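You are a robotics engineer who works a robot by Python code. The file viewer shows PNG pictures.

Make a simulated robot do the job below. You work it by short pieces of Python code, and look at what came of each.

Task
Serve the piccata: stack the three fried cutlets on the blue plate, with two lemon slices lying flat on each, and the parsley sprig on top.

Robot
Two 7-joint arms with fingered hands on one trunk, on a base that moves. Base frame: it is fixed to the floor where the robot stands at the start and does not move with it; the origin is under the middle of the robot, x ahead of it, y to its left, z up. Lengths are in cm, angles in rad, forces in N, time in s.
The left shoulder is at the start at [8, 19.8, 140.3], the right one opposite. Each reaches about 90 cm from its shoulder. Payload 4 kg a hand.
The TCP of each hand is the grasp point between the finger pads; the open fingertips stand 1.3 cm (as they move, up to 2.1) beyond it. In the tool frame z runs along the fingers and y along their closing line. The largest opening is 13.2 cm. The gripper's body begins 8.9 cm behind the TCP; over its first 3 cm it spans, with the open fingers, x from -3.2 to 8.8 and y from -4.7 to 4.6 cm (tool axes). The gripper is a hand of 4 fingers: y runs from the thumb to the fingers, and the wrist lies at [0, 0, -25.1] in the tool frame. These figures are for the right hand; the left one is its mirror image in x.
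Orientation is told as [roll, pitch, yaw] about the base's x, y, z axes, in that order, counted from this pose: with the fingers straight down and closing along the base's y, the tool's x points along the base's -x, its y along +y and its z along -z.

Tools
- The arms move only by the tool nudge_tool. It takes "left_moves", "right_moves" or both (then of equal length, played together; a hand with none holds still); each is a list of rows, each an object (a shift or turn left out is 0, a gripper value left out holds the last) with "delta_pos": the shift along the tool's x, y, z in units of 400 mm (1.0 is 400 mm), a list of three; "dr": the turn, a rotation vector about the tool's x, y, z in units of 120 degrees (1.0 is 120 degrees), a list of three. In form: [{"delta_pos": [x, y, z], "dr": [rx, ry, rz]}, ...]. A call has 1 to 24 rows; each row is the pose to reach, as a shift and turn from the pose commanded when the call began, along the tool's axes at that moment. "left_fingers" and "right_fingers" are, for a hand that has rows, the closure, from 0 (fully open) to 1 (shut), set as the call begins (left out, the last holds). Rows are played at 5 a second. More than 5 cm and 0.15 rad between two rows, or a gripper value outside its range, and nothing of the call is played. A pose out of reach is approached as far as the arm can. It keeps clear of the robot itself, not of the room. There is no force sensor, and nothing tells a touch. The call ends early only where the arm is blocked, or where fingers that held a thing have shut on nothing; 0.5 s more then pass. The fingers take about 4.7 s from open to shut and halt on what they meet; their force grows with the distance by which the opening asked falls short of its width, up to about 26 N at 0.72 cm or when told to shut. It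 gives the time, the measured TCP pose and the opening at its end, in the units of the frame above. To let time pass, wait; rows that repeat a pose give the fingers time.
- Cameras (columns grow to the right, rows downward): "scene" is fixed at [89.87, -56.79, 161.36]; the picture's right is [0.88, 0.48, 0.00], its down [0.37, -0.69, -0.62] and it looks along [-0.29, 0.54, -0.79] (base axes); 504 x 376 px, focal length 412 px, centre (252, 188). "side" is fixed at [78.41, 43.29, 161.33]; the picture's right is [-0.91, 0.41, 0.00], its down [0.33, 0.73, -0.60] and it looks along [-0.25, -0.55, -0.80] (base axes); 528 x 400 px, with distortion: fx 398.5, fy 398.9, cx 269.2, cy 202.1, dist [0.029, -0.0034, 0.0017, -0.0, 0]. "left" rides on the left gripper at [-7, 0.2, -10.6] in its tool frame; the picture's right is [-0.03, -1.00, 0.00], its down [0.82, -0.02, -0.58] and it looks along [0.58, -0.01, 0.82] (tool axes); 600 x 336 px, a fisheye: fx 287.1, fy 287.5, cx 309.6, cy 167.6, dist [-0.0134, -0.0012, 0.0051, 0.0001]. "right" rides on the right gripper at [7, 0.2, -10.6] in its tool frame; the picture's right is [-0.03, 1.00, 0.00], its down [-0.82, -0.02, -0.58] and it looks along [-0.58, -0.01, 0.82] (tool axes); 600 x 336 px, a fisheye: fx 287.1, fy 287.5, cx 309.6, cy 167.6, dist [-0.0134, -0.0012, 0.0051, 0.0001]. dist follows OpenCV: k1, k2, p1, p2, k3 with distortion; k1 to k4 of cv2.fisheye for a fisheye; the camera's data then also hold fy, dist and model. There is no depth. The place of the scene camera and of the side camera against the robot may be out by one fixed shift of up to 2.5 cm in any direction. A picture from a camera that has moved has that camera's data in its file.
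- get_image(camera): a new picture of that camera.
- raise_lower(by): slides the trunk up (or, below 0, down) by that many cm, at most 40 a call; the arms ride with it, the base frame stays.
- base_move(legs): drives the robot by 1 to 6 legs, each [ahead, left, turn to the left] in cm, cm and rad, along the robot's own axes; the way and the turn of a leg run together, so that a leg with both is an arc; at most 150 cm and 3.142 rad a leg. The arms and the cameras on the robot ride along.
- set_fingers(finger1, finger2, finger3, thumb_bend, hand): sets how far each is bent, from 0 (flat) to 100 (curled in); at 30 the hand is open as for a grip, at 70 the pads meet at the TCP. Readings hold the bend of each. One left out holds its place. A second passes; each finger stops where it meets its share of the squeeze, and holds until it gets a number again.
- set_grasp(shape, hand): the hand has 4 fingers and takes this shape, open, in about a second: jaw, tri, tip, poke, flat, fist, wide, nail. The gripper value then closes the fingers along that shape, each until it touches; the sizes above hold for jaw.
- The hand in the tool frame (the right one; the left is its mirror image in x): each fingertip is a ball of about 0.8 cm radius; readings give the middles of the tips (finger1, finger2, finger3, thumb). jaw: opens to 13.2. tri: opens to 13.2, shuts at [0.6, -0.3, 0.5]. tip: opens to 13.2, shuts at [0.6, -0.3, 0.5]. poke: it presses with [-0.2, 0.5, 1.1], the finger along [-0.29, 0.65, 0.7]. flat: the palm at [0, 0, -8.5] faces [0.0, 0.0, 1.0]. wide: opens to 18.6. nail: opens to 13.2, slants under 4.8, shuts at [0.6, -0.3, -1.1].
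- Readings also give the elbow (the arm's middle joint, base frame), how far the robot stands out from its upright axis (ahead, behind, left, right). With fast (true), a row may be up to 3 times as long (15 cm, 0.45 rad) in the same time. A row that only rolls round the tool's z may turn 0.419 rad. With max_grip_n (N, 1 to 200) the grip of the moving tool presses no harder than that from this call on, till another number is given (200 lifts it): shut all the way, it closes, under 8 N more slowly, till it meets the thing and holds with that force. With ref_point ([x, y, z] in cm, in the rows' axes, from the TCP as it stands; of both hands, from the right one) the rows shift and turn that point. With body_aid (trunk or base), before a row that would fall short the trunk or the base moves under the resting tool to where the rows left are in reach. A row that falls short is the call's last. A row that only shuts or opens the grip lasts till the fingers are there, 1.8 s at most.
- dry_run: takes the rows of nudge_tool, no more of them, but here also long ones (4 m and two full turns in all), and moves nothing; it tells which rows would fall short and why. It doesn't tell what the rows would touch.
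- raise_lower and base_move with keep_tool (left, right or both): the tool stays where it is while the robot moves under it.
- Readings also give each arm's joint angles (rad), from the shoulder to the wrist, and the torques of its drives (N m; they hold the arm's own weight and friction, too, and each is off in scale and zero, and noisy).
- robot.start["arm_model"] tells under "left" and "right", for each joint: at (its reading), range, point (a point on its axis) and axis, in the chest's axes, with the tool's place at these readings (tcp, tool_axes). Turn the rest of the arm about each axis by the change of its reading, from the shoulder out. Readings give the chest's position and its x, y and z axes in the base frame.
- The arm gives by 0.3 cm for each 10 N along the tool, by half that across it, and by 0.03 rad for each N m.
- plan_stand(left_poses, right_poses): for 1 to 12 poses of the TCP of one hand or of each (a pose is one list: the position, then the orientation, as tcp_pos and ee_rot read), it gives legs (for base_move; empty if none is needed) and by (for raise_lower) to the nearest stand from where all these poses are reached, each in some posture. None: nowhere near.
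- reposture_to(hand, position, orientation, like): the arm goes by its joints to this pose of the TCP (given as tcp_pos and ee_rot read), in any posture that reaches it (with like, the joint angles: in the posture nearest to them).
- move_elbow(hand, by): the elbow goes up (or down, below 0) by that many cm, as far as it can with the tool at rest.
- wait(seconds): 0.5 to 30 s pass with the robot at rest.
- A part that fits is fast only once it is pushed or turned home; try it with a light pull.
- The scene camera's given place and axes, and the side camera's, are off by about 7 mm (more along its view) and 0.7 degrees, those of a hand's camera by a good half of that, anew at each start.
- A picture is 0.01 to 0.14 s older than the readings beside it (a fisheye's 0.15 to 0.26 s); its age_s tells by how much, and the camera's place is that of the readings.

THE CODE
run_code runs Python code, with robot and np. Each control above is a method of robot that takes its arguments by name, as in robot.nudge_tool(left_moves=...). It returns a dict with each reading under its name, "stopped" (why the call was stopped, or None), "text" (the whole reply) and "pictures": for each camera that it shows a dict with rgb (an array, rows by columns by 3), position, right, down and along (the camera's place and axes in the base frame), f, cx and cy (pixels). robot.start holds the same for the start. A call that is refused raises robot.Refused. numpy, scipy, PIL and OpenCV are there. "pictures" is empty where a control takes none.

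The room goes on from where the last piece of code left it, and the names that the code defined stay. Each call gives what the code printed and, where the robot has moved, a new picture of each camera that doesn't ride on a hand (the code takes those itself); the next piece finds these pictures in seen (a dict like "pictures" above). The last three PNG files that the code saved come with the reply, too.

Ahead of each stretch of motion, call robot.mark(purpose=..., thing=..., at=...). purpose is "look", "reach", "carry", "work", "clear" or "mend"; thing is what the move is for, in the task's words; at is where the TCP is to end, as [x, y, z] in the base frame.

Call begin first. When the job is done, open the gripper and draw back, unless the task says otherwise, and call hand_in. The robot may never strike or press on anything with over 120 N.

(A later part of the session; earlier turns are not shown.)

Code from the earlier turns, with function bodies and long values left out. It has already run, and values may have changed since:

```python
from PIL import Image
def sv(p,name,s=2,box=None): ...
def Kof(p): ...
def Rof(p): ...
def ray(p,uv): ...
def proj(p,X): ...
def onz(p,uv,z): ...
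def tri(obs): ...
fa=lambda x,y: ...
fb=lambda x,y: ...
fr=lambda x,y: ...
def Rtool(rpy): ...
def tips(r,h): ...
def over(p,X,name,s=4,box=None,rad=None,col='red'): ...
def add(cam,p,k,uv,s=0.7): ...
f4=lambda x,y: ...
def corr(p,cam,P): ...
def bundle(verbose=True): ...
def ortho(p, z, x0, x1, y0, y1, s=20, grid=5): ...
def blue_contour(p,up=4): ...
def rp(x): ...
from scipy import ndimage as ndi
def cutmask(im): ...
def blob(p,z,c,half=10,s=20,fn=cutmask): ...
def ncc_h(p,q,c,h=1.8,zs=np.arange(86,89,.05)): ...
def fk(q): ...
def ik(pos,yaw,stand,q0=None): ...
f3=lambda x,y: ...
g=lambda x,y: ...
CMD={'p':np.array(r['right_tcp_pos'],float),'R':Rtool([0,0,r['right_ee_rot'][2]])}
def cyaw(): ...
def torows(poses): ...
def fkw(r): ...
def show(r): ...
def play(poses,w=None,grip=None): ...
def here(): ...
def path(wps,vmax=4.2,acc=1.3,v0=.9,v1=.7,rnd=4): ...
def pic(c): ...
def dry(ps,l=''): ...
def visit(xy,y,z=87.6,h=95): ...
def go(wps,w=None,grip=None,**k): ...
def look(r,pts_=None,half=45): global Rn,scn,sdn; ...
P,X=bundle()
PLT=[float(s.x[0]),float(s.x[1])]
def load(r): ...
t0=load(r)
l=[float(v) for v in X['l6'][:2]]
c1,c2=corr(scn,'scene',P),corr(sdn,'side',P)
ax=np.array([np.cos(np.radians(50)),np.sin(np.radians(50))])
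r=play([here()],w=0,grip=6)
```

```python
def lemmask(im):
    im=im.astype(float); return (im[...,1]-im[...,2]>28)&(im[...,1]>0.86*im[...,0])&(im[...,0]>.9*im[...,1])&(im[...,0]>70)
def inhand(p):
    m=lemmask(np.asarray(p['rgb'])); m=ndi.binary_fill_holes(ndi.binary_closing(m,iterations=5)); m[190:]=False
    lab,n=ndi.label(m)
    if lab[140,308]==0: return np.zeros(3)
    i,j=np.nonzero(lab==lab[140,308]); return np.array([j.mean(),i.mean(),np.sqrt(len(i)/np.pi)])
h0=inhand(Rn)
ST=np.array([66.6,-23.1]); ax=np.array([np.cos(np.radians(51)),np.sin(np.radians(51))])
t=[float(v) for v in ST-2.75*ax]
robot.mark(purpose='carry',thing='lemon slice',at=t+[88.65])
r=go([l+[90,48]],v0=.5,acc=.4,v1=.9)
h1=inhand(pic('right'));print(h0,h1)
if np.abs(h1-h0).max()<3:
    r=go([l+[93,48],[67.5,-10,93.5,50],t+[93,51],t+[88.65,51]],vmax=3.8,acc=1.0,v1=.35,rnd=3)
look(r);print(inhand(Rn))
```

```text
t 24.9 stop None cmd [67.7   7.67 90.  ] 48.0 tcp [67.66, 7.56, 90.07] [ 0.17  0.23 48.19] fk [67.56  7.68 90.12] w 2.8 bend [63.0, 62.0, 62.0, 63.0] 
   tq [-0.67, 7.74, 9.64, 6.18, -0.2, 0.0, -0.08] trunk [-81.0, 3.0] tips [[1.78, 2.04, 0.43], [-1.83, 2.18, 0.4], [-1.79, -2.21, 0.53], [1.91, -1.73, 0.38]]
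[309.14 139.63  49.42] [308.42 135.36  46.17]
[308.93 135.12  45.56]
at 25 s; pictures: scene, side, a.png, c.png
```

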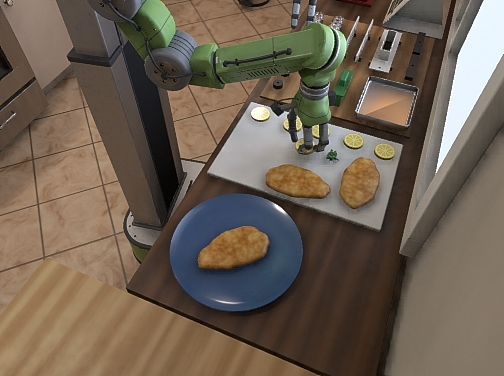

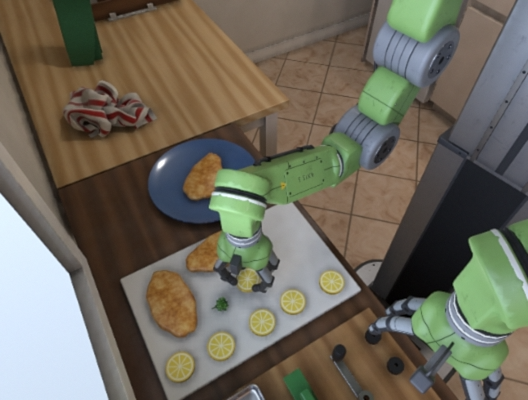

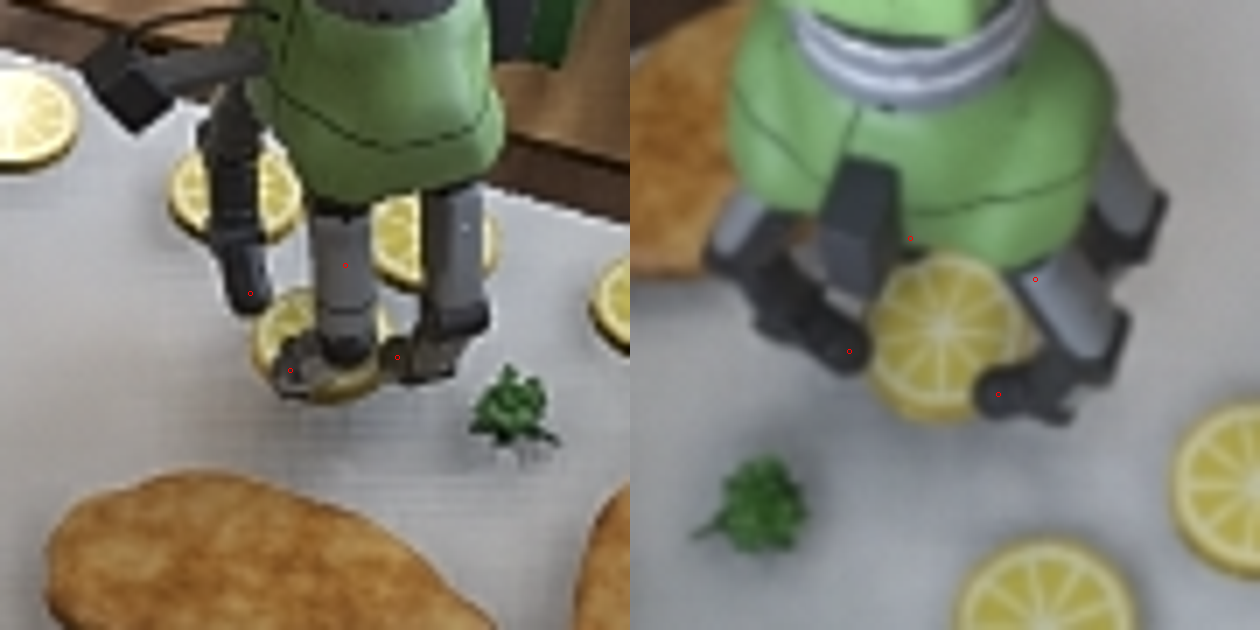

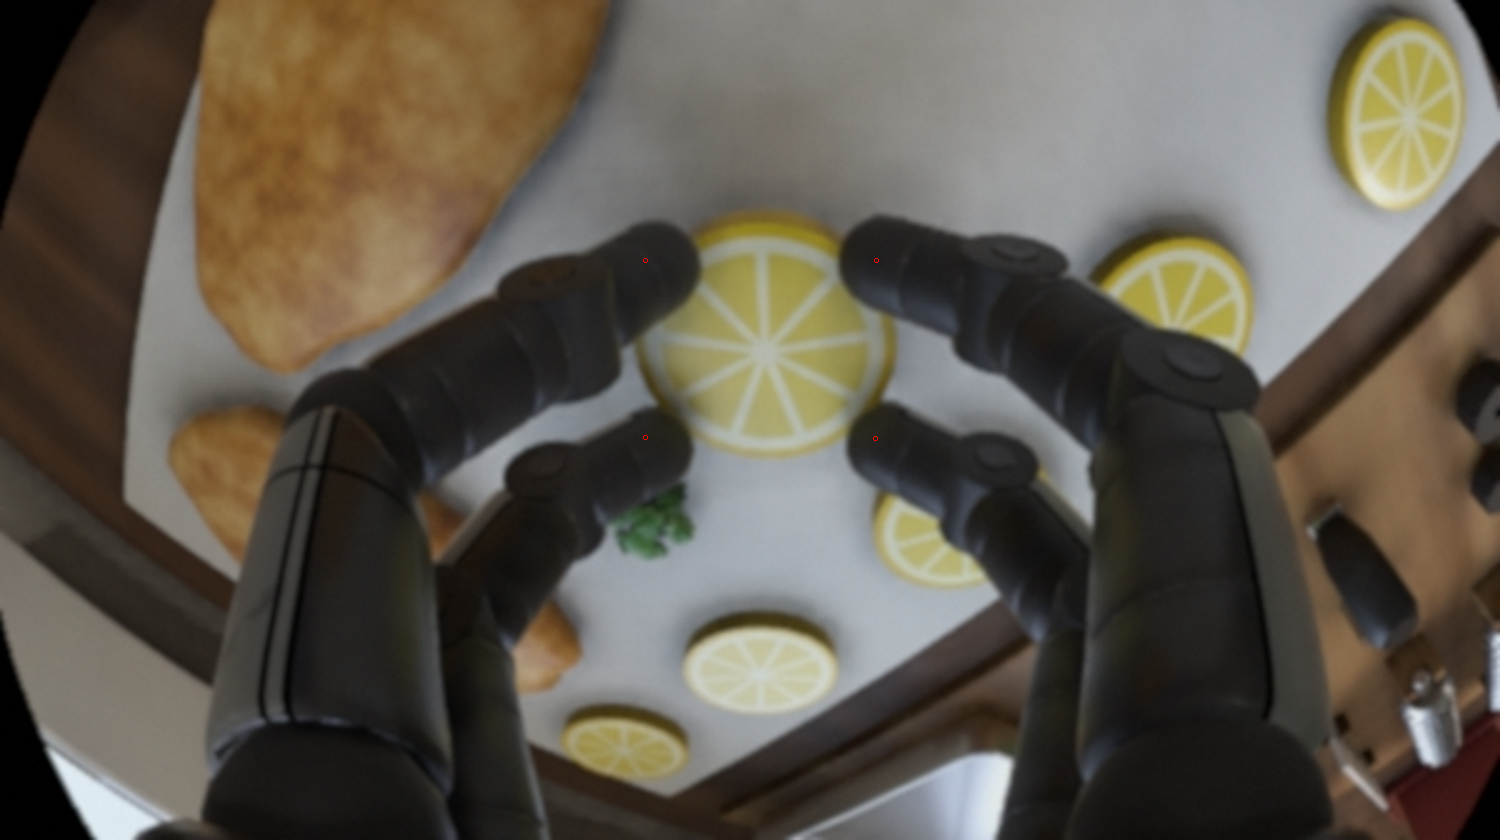

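```python
Rl1=Rn
x=robot.get_image(camera='right');print(x['text']);Rl2=x['pictures']['right']
print(inhand(Rl1),inhand(Rl2))
Image.fromarray(np.hstack([np.array(over(p,np.zeros((0,3)),None,4,(230,70,390,200))) for p in(Rl1,Rl2)])).save('b.png')
q=corr(Rl2,'right',P);s2=corr(pic('side'),'side',P)
sv(s2,'a.png',16,(220,255,280,305))
print(tri([(q,g(764,352)),(s2,(247.2,279.5))]))
```

```text
taken
[308.93 135.12  45.56] [308.52 135.33  46.11]
(array([67.82,  7.84, 88.96]), [0.06, 0.06])
at 25 s; pictures: b.png, a.png
```

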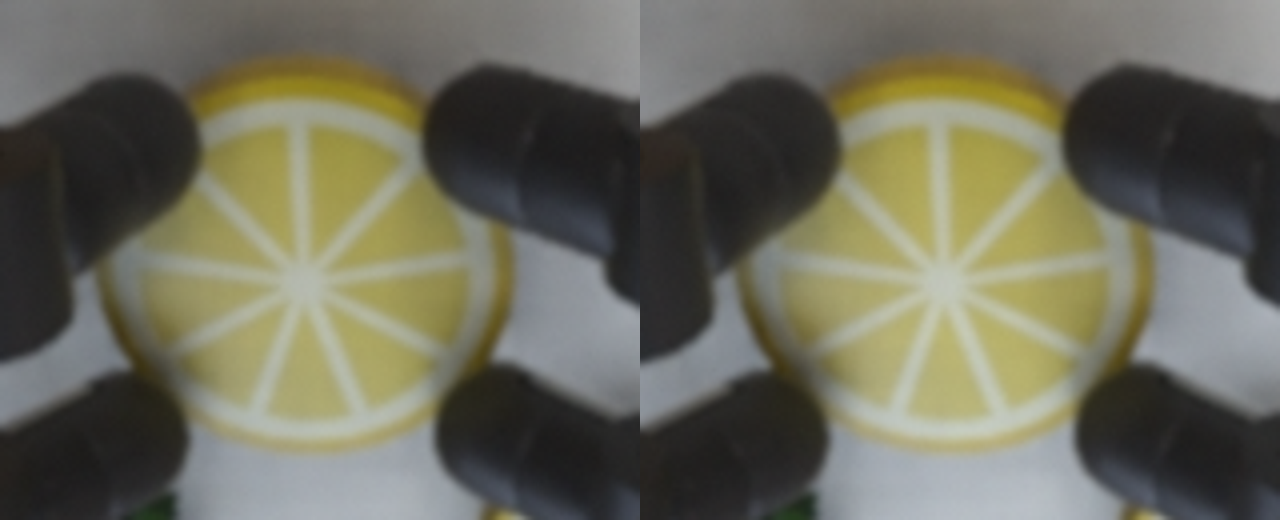

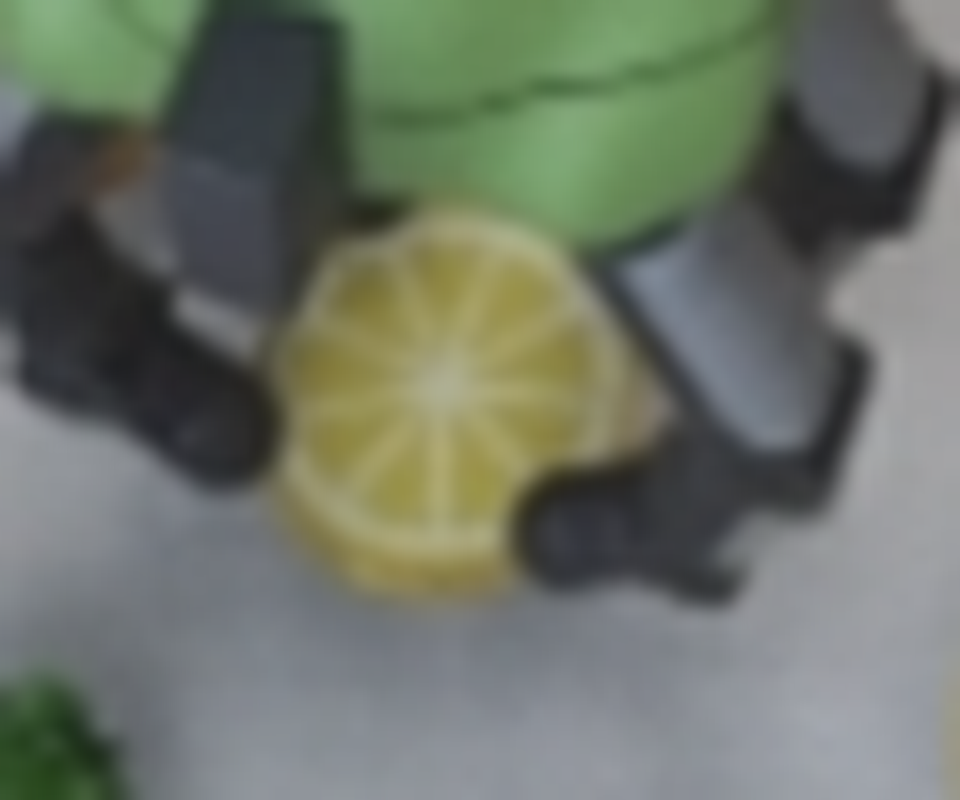

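```python
r=robot.wait(seconds=1.5);show(r)
Rl3=pic('right');print(inhand(Rl2),inhand(Rl3))
Image.fromarray(np.hstack([np.array(over(p,np.zeros((0,3)),None,4,(230,70,390,200))) for p in(Rl2,Rl3)])).save('b.png')
```

```text
t 26.4 stop None cmd [67.7   7.67 90.  ] 48.0 tcp [67.67, 7.56, 90.06] [ 0.17  0.23 48.19] fk [67.63  7.64 90.13] w 2.84 bend [63.0, 62.0, 62.0, 63.0] 
   tq [-0.57, 7.4, 9.33, 6.35, -0.12, -0.07, -0.06] trunk [-81.0, 3.0] tips [[1.78, 2.04, 0.43], [-1.83, 2.18, 0.4], [-1.79, -2.21, 0.53], [1.91, -1.73, 0.38]]
[308.52 135.33  46.11] [308.31 135.42  46.07]
at 26 s; pictures: scene, side, b.png
```

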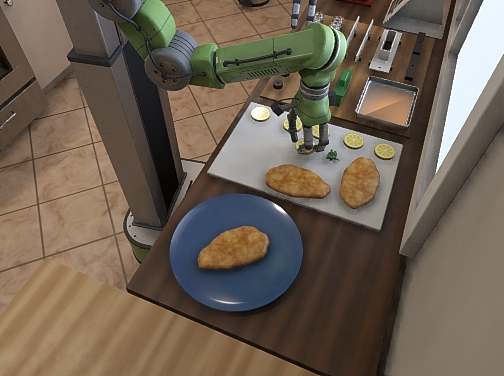

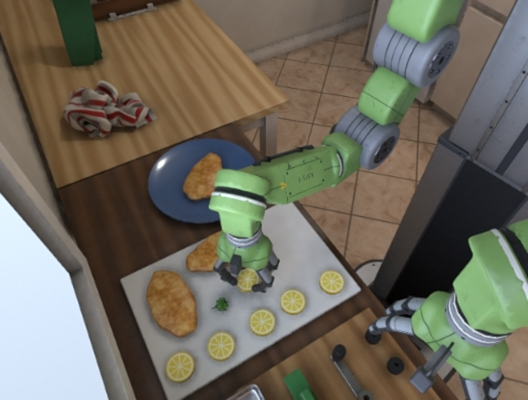

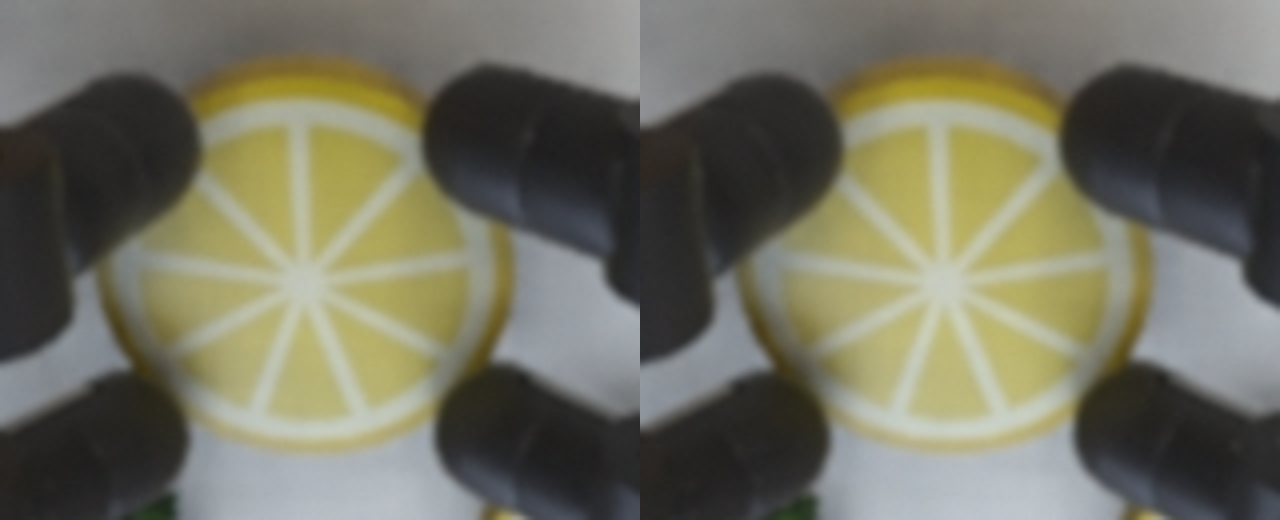

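```python
t=[float(v) for v in ST-2.85*ax]
robot.mark(purpose='carry',thing='lemon slice',at=t+[89.0])
r=go([[67.7,7.2,91.3,48],[67.2,-10,91.4,50],t+[91.2,51],t+[89.0,51]],vmax=3.0,acc=.6,v0=.5,v1=.3,rnd=2)
look(r);print(inhand(Rn))
```

```text
t 30.7 stop None cmd [ 64.81 -25.31  89.  ] 51.0 tcp [64.72, -25.45, 89.04] [ 0.11  0.17 50.88] fk [ 64.8  -25.44  89.03] w 2.84 bend [63.0, 62.0, 62.0, 63.0] 
   tq [-0.66, 8.32, 10.3, 6.62, -0.17, -0.07, -0.06] trunk [-81.0, 3.0] tips [[1.78, 2.04, 0.43], [-1.83, 2.18, 0.4], [-1.79, -2.21, 0.53], [1.91, -1.73, 0.38]]
[306.46 139.06  43.54]
at 31 s; pictures: scene, side, a.png, c.png
```

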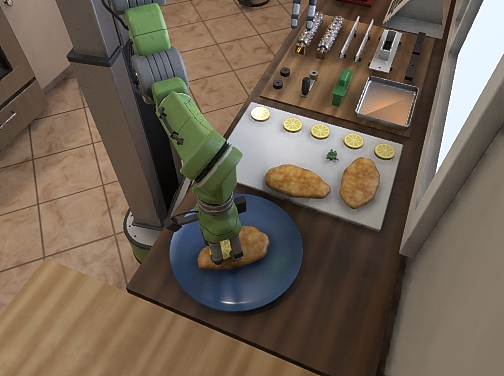

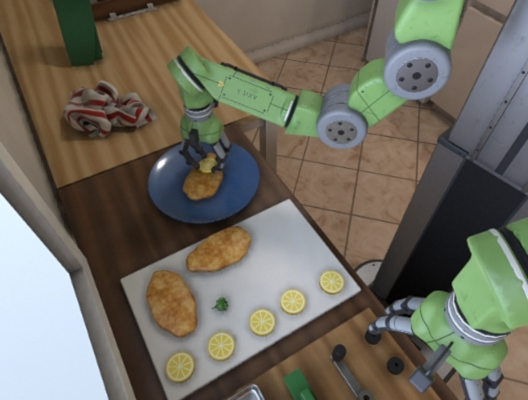

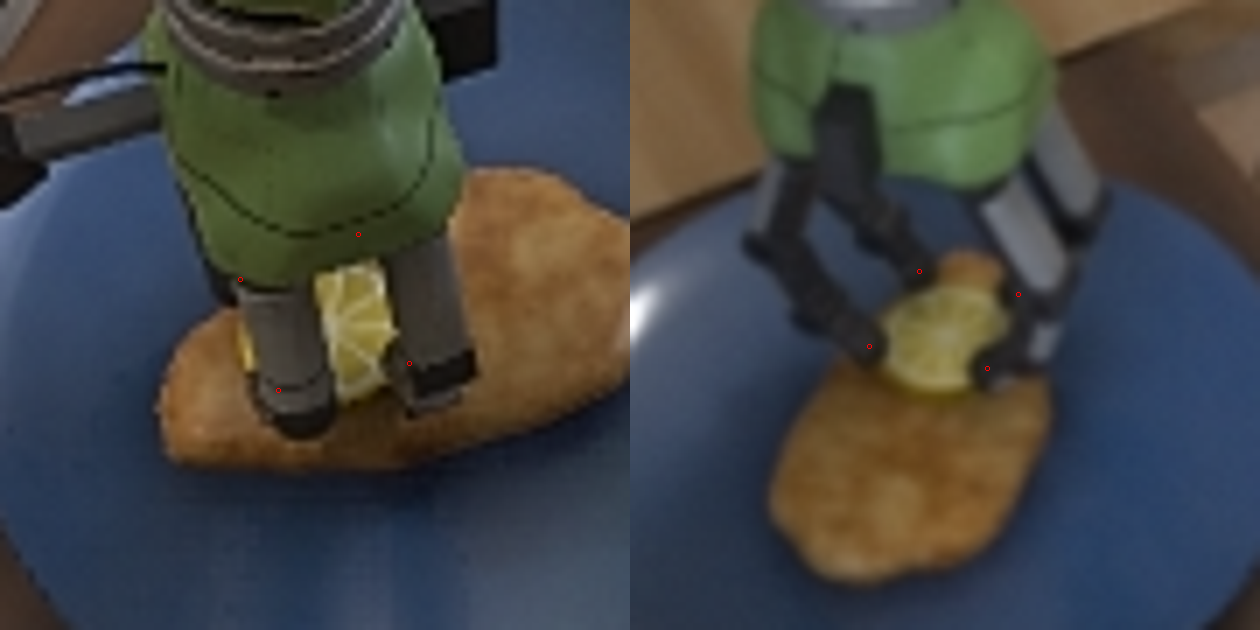

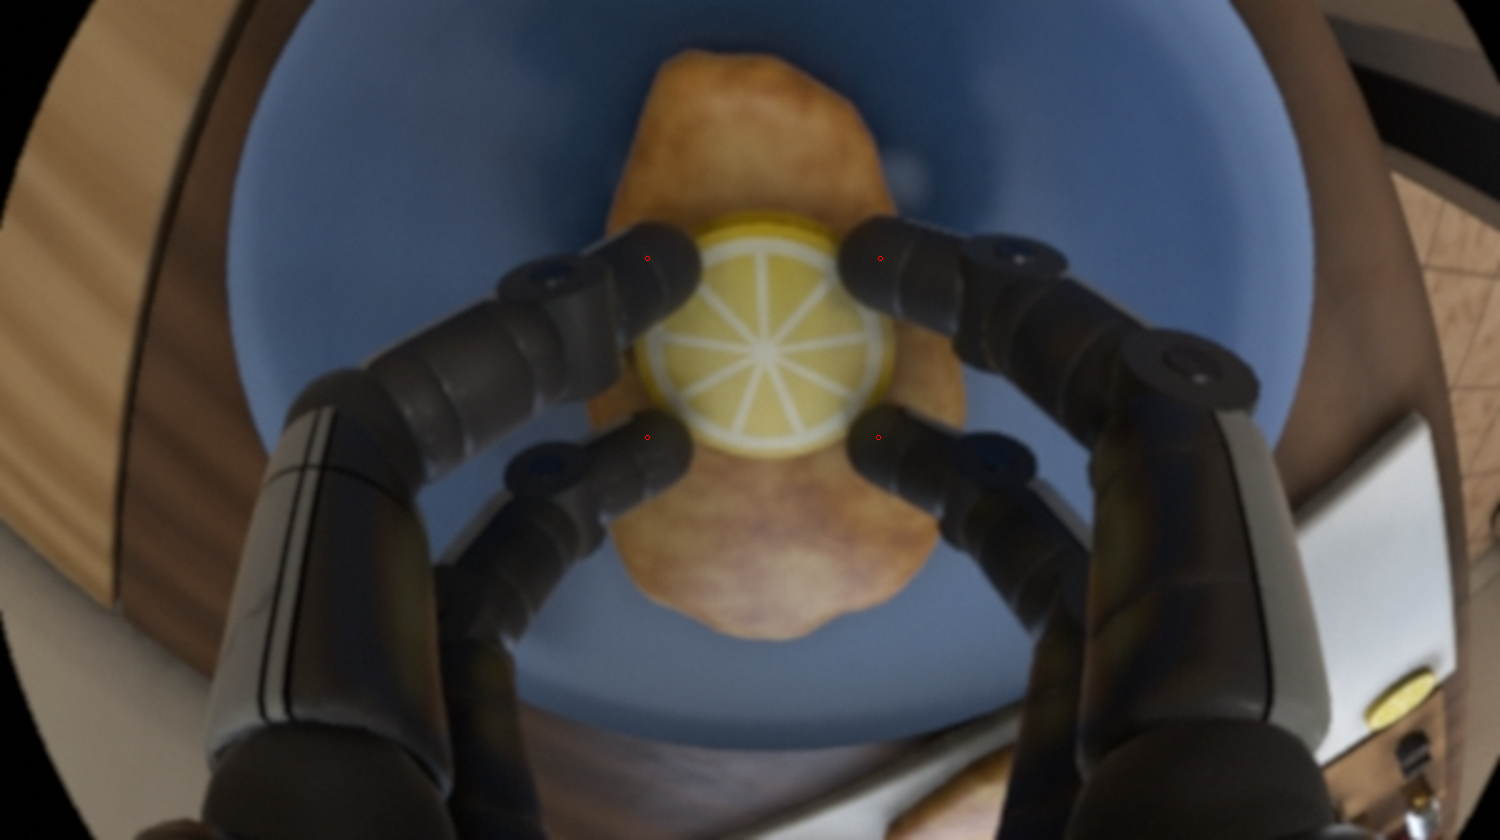

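```python
robot.mark(purpose='clear',thing='lemon slice',at=t+[89.0])
r=play([here()],w=5.3)
assert r['right_width']>4.4
CMD['p']+=np.array([-.04,-.08,0.04])
l=[float(v) for v in X['l2'][:2]]
robot.mark(purpose='reach',thing='lemon slice',at=l+[87.6])
r=go([t+[92.5,51],[68,-8,93,46],l+[92.5,40],l+[87.6,40]],rnd=3,v1=.35,acc=1.1)
look(r,np.array(list(X.values())));Rpre=Rn
```

```text
t 31.8 stop None cmd [ 64.81 -25.31  89.  ] 51.0 tcp [64.74, -25.47, 89.06] [ 0.11  0.17 50.88] fk [ 64.8  -25.45  89.03] w 5.33 bend [54.0, 54.0, 54.0, 54.0] 
   tq [-0.65, 8.47, 10.24, 6.31, -0.13, -0.11, -0.07] trunk [-81.0, 3.0] tips [[1.82, 3.45, 0.54], [-1.82, 3.35, 0.48], [-1.82, -3.45, 0.47], [1.8, -3.39, 0.49]]
t 35.7 stop None cmd [61.26 14.63 87.6 ] 40.0 tcp [61.31, 14.63, 87.73] [ 0.    0.   40.16] fk [61.15 14.58 87.69] w 5.35 bend [54.0, 54.0, 54.0, 54.0] 
   tq [-0.42, 5.56, 8.1, 6.19, -0.08, -0.15, -0.09] trunk [-81.0, 3.0] tips [[1.82, 3.45, 0.54], [-1.82, 3.35, 0.48], [-1.82, -3.45, 0.47], [1.8, -3.39, 0.49]]
at 36 s; pictures: scene, side, a.png, c.png
```

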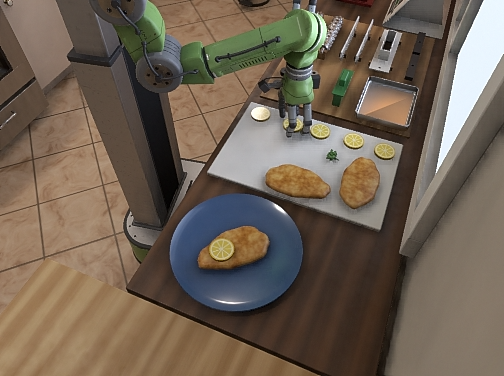

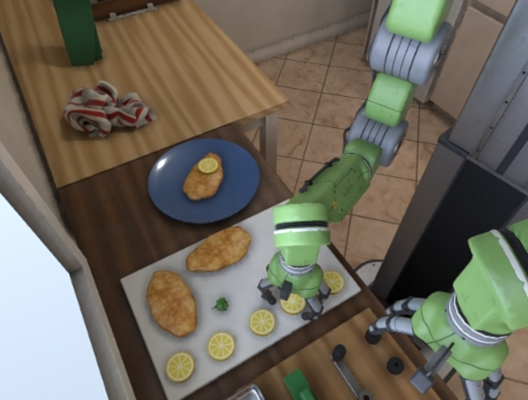

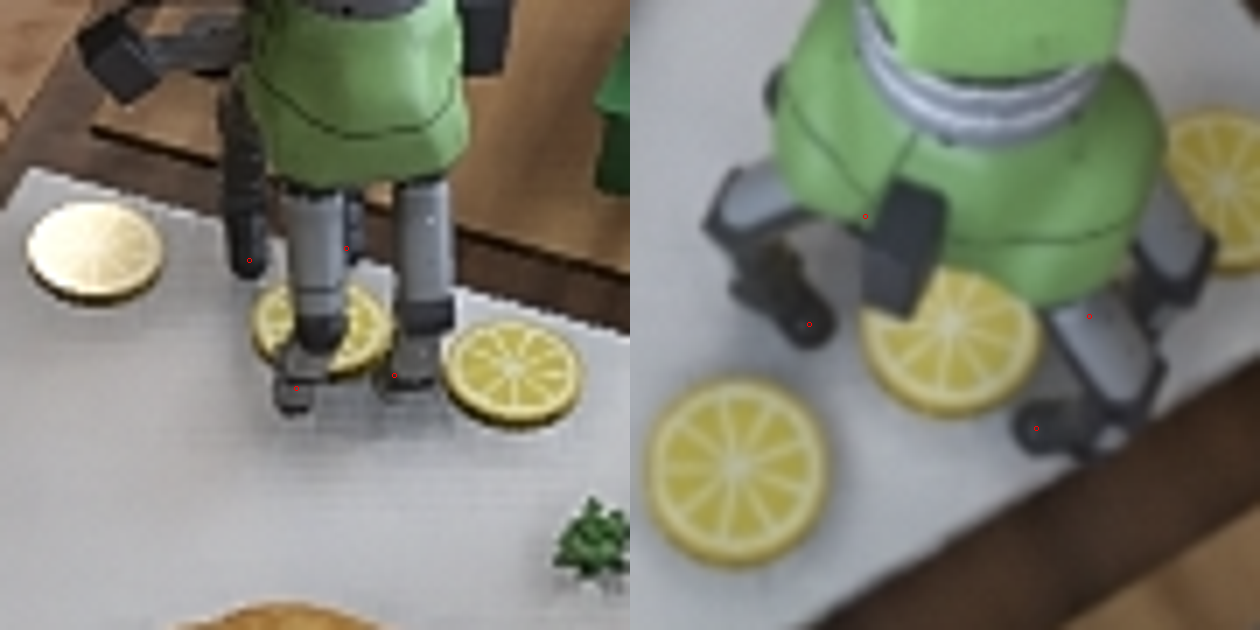

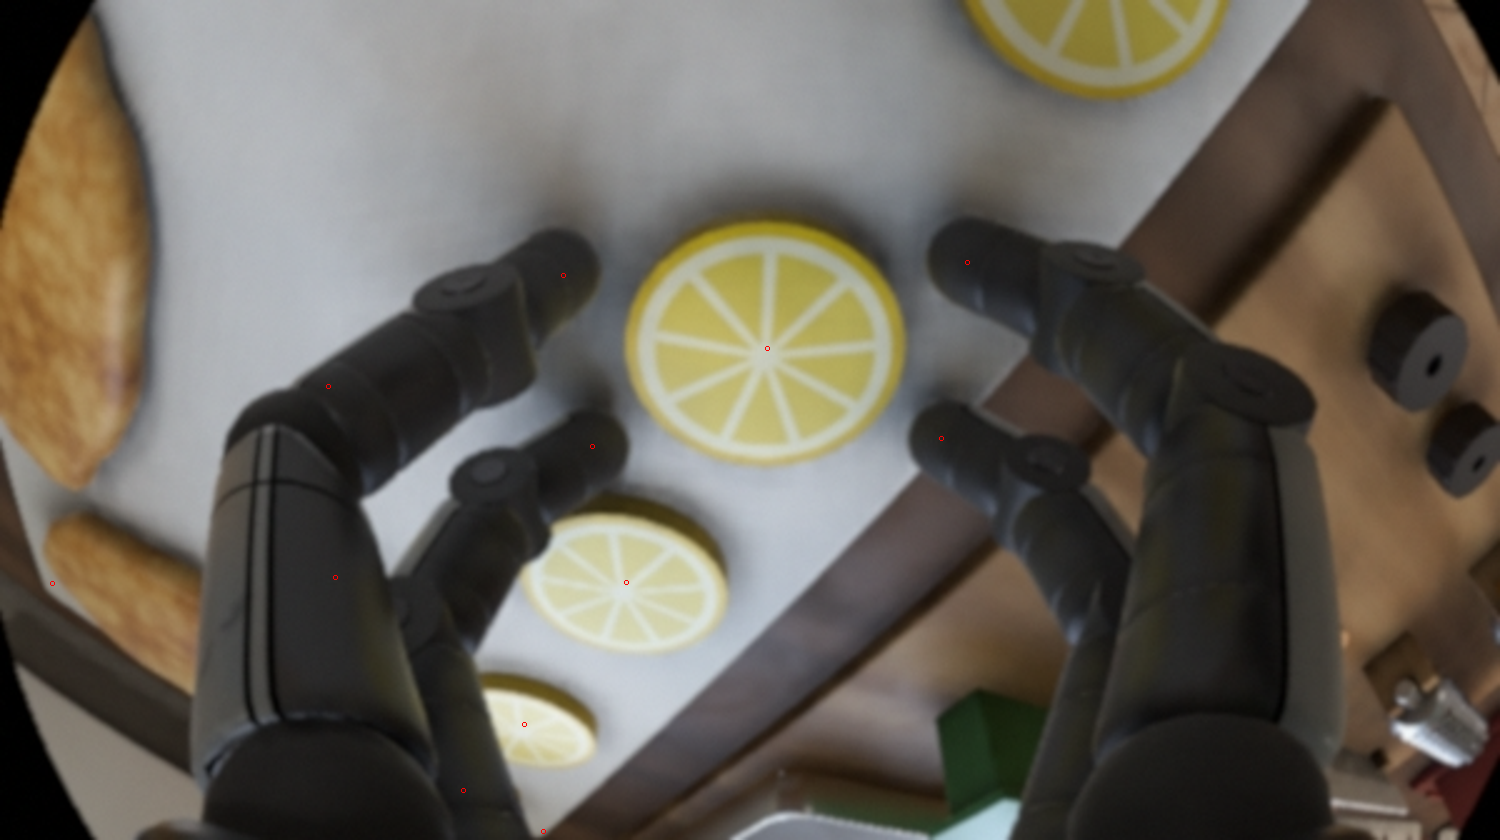

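```python
r=play([l+[87.52,40]],w=0,grip=3)
def settle(r):
    for i in range(4):
        w0=r['right_width']; r=robot.wait(seconds=.5); print('   w',r['right_width'],r['right_fingertips'])
        if abs(r['right_width']-w0)<.12: break
    return r
r=settle(r)
look(r);print(inhand(Rpre),inhand(Rn))
c1,c2=corr(scn,'scene',P),corr(sdn,'side',P)
Image.fromarray(np.hstack([ortho(c,87.9,57,77,-33,-13,30) for c in(c1,c2)])).save('b.png')
```

```text
t 37.1 stop None cmd [61.26 14.63 87.52] 40.0 tcp [61.31, 14.66, 87.74] [ 0.   -0.17 40.16] fk [61.2  14.62 87.69] w 3.26 bend [60.0, 59.0, 60.0, 60.0] 
   tq [-0.75, 5.02, 6.8, 4.98, -0.2, -0.19, -0.05] trunk [-81.0, 3.0] tips [[1.81, 2.45, 0.47], [-1.81, 2.49, 0.45], [-1.81, -2.49, 0.51], [1.81, -2.39, 0.48]]
   w 3.16 [[1.81, 2.45, 0.47], [-1.81, 2.49, 0.45], [-1.78, -2.44, 0.47], [1.82, -2.29, 0.52]]
[305.56 135.93  53.11] [307.59 136.53  51.01]
at 38 s; pictures: scene, side, a.png, c.png, b.png
```

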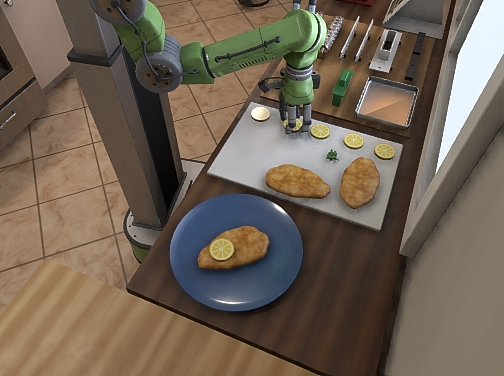

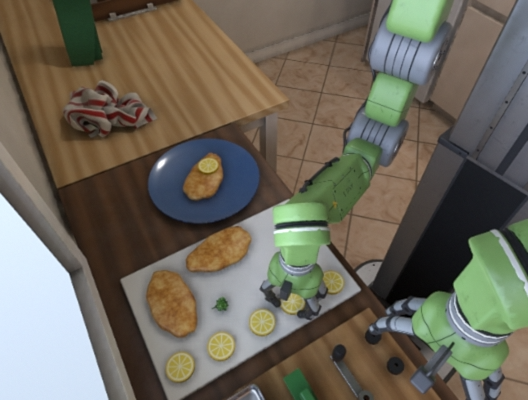

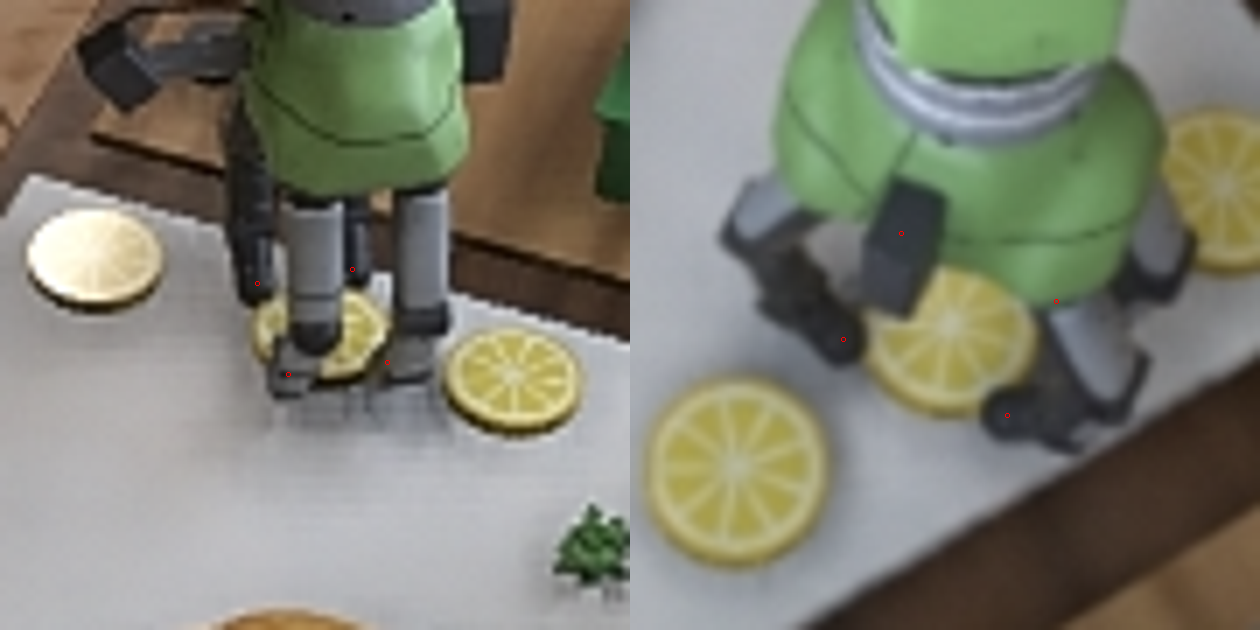

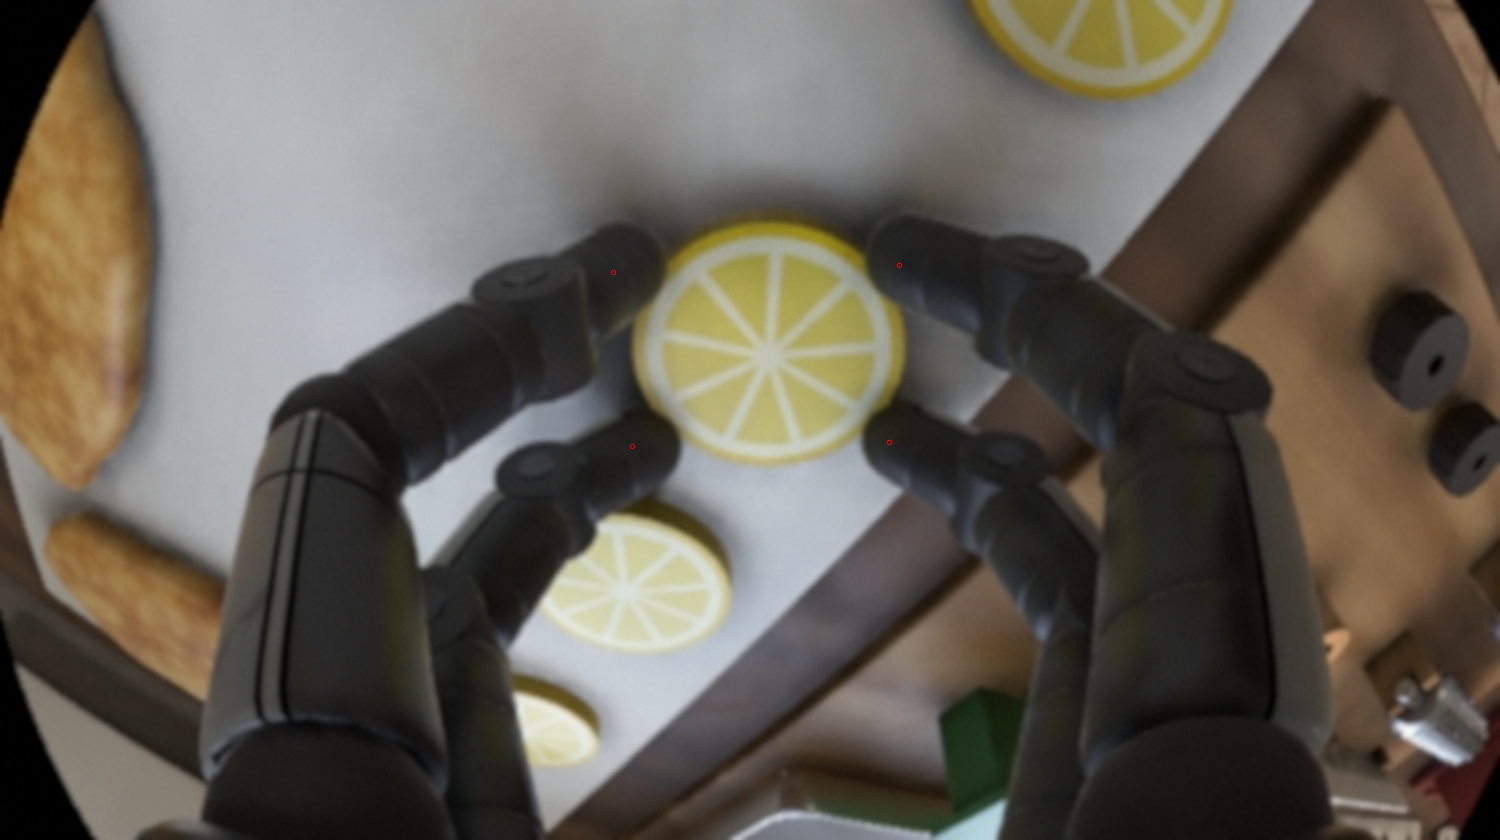

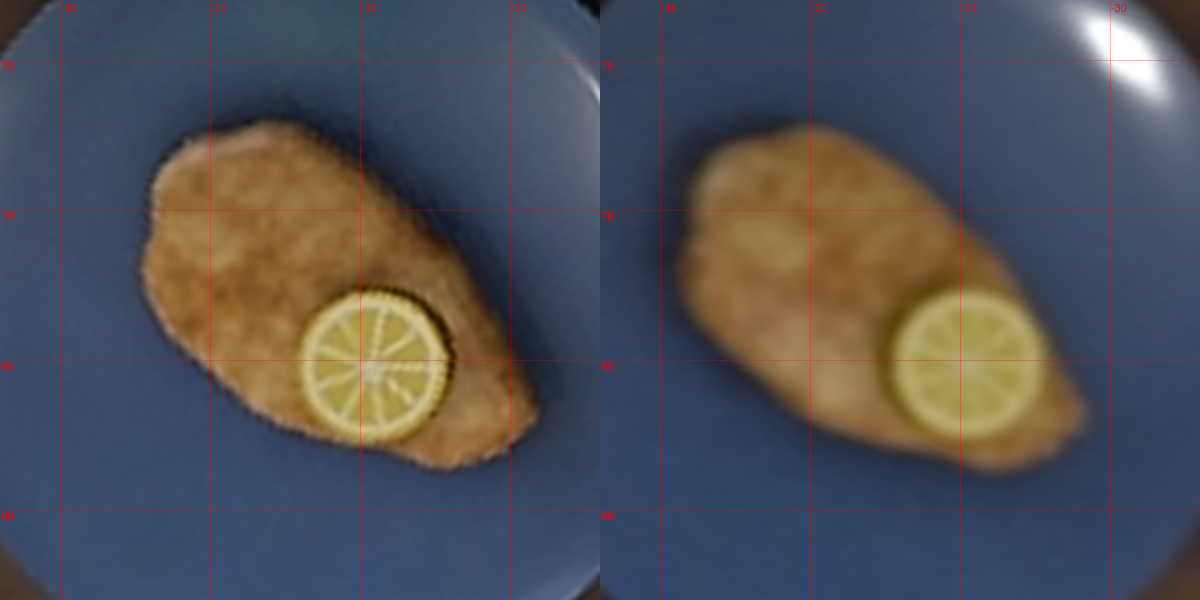

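```python
def star(p,ref=(307,142),win=14):
    # centre of the slice's star in the hand camera
    im=np.asarray(p['rgb']).astype(float)[...,2]; f=ndi.gaussian_filter(im,3)-ndi.gaussian_filter(im,9)
    s=f[ref[1]-win:ref[1]+win,ref[0]-win:ref[0]+win]; s=ndi.zoom(s,4,order=3,grid_mode=True,mode='nearest'); i,j=np.unravel_index(s.argmax(),s.shape)
    return np.array([ref[0]-win+(j+.5)/4-.5,ref[1]-win+(i+.5)/4-.5,s.max()])
print('first:',star(Rl3))
s0=star(Rn);h0=inhand(Rn)
t=[float(v) for v in ST+2.72*ax]
robot.mark(purpose='carry',thing='lemon slice',at=t+[88.9])
r=go([l+[90.3,40]],v0=.5,acc=.45,v1=1.2)
p=pic('right');s1=star(p);h1=inhand(p);print(s0,s1,h0,h1)
sink=max(0,(s0[1]-s1[1])/11.5)
if r['right_width']>2.6 and sink<.5:
    r=go([[l[0]+.4,l[1]-1,91.6,40],[68,-5,91.8,46],t+[91.6,51],t+[88.72+sink,51]],vmax=3.3,acc=.7,v0=.7,v1=.3,rnd=2)
look(r);print(star(Rn),sink)
```

```text
first: [305.62 140.38  32.38]
t 38.7 stop None cmd [61.26 14.63 90.3 ] 40.0 tcp [61.2, 14.61, 90.21] [ 0.   -0.06 40.16] fk [61.14 14.62 90.31] w 2.74 bend [63.0, 62.0, 62.0, 62.0] 
   tq [-0.44, 5.68, 8.76, 5.97, -0.16, -0.04, -0.1] trunk [-81.0, 3.0] tips [[1.82, 2.03, 0.42], [-1.85, 2.15, 0.47], [-1.79, -2.17, 0.49], [1.86, -1.86, 0.52]]
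[306.88 142.12  30.65] [304.88 136.12  32.39] [307.59 136.53  51.01] [307.06 131.43  46.78]
[305.12 136.12  33.62] 0.5217391304347826
at 39 s; pictures: scene, side, a.png, c.png
```

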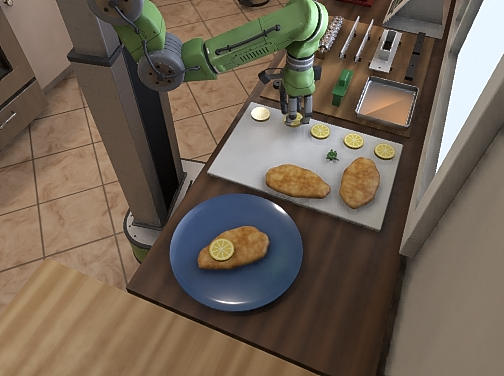

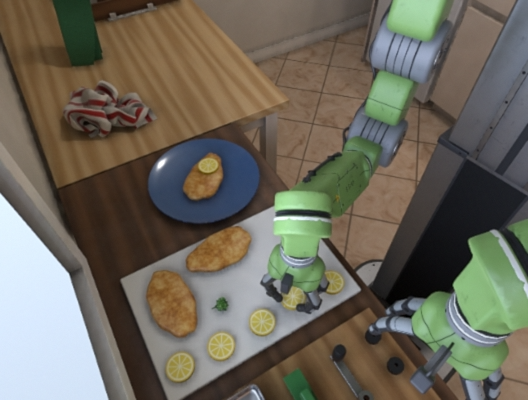

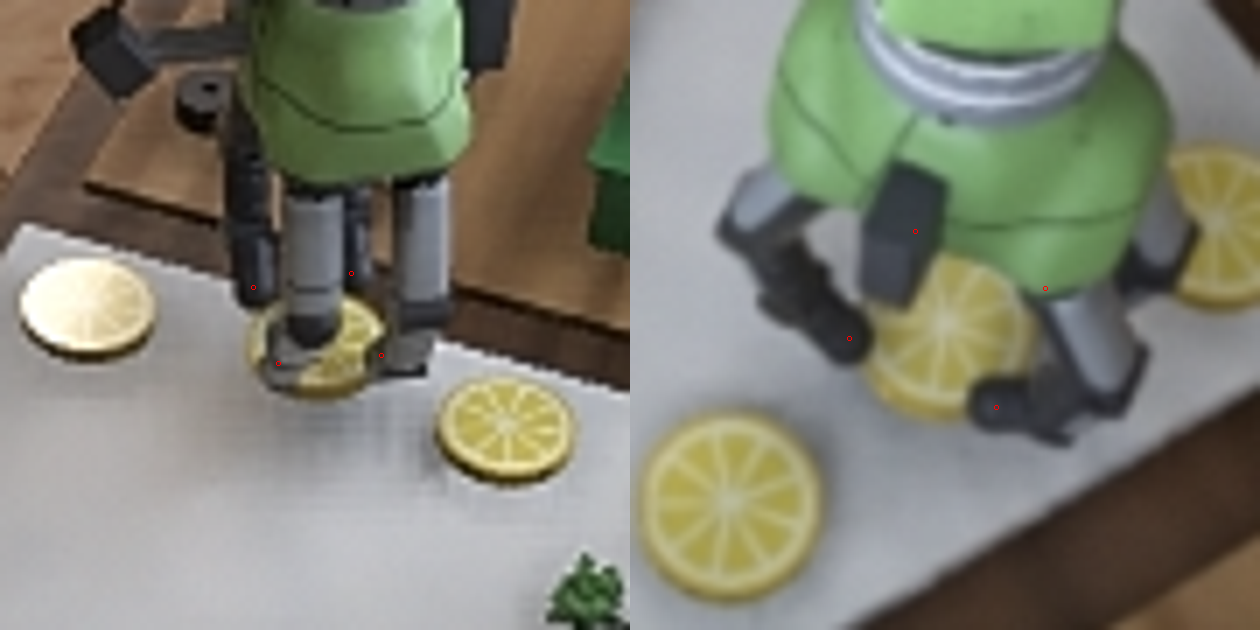

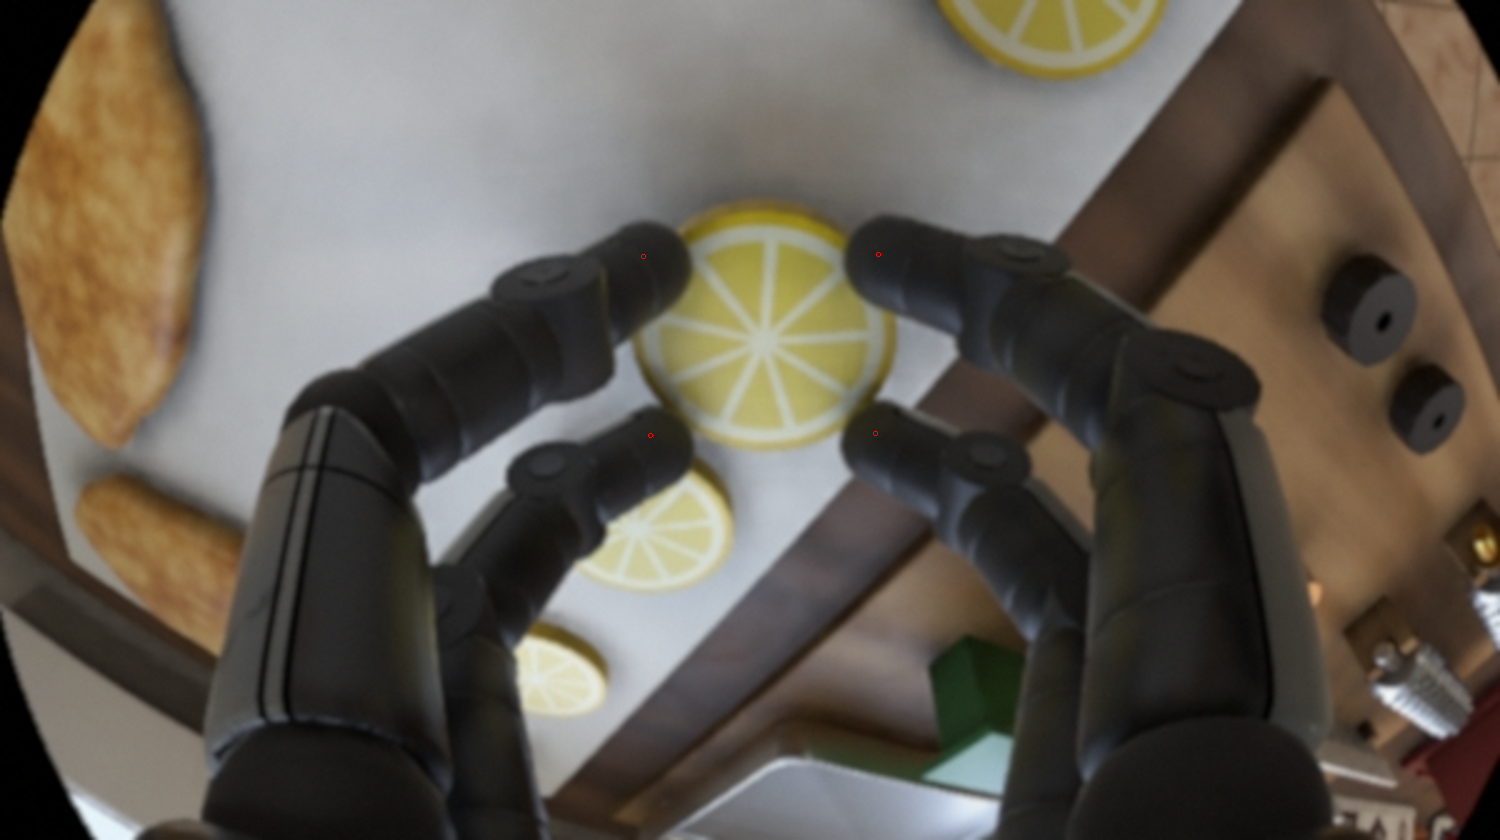

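```python
print(star(pic('right')))
r=go([[l[0]+.4,l[1]-1,91.6,40],[68,-5,91.8,46],t+[91.6,51],t+[89.05,51]],vmax=3.2,acc=.6,v0=.5,v1=.3,rnd=2)
look(r);print(star(Rn))
```

```text
[305.12 136.12  33.66]
t 43.2 stop None cmd [ 68.31 -20.99  89.05] 51.0 tcp [68.46, -20.91, 89.0] [ 0.23  0.11 50.94] fk [ 68.31 -20.84  89.07] w 2.73 bend [63.0, 62.0, 62.0, 62.0] 
   tq [-0.9, 8.54, 10.11, 6.5, -0.15, -0.09, -0.03] trunk [-81.0, 3.0] tips [[1.82, 2.03, 0.42], [-1.85, 2.15, 0.47], [-1.81, -2.05, 0.46], [1.86, -1.86, 0.52]]
[304.62 136.62  22.03]
at 43 s; pictures: scene, side, a.png, c.png
```

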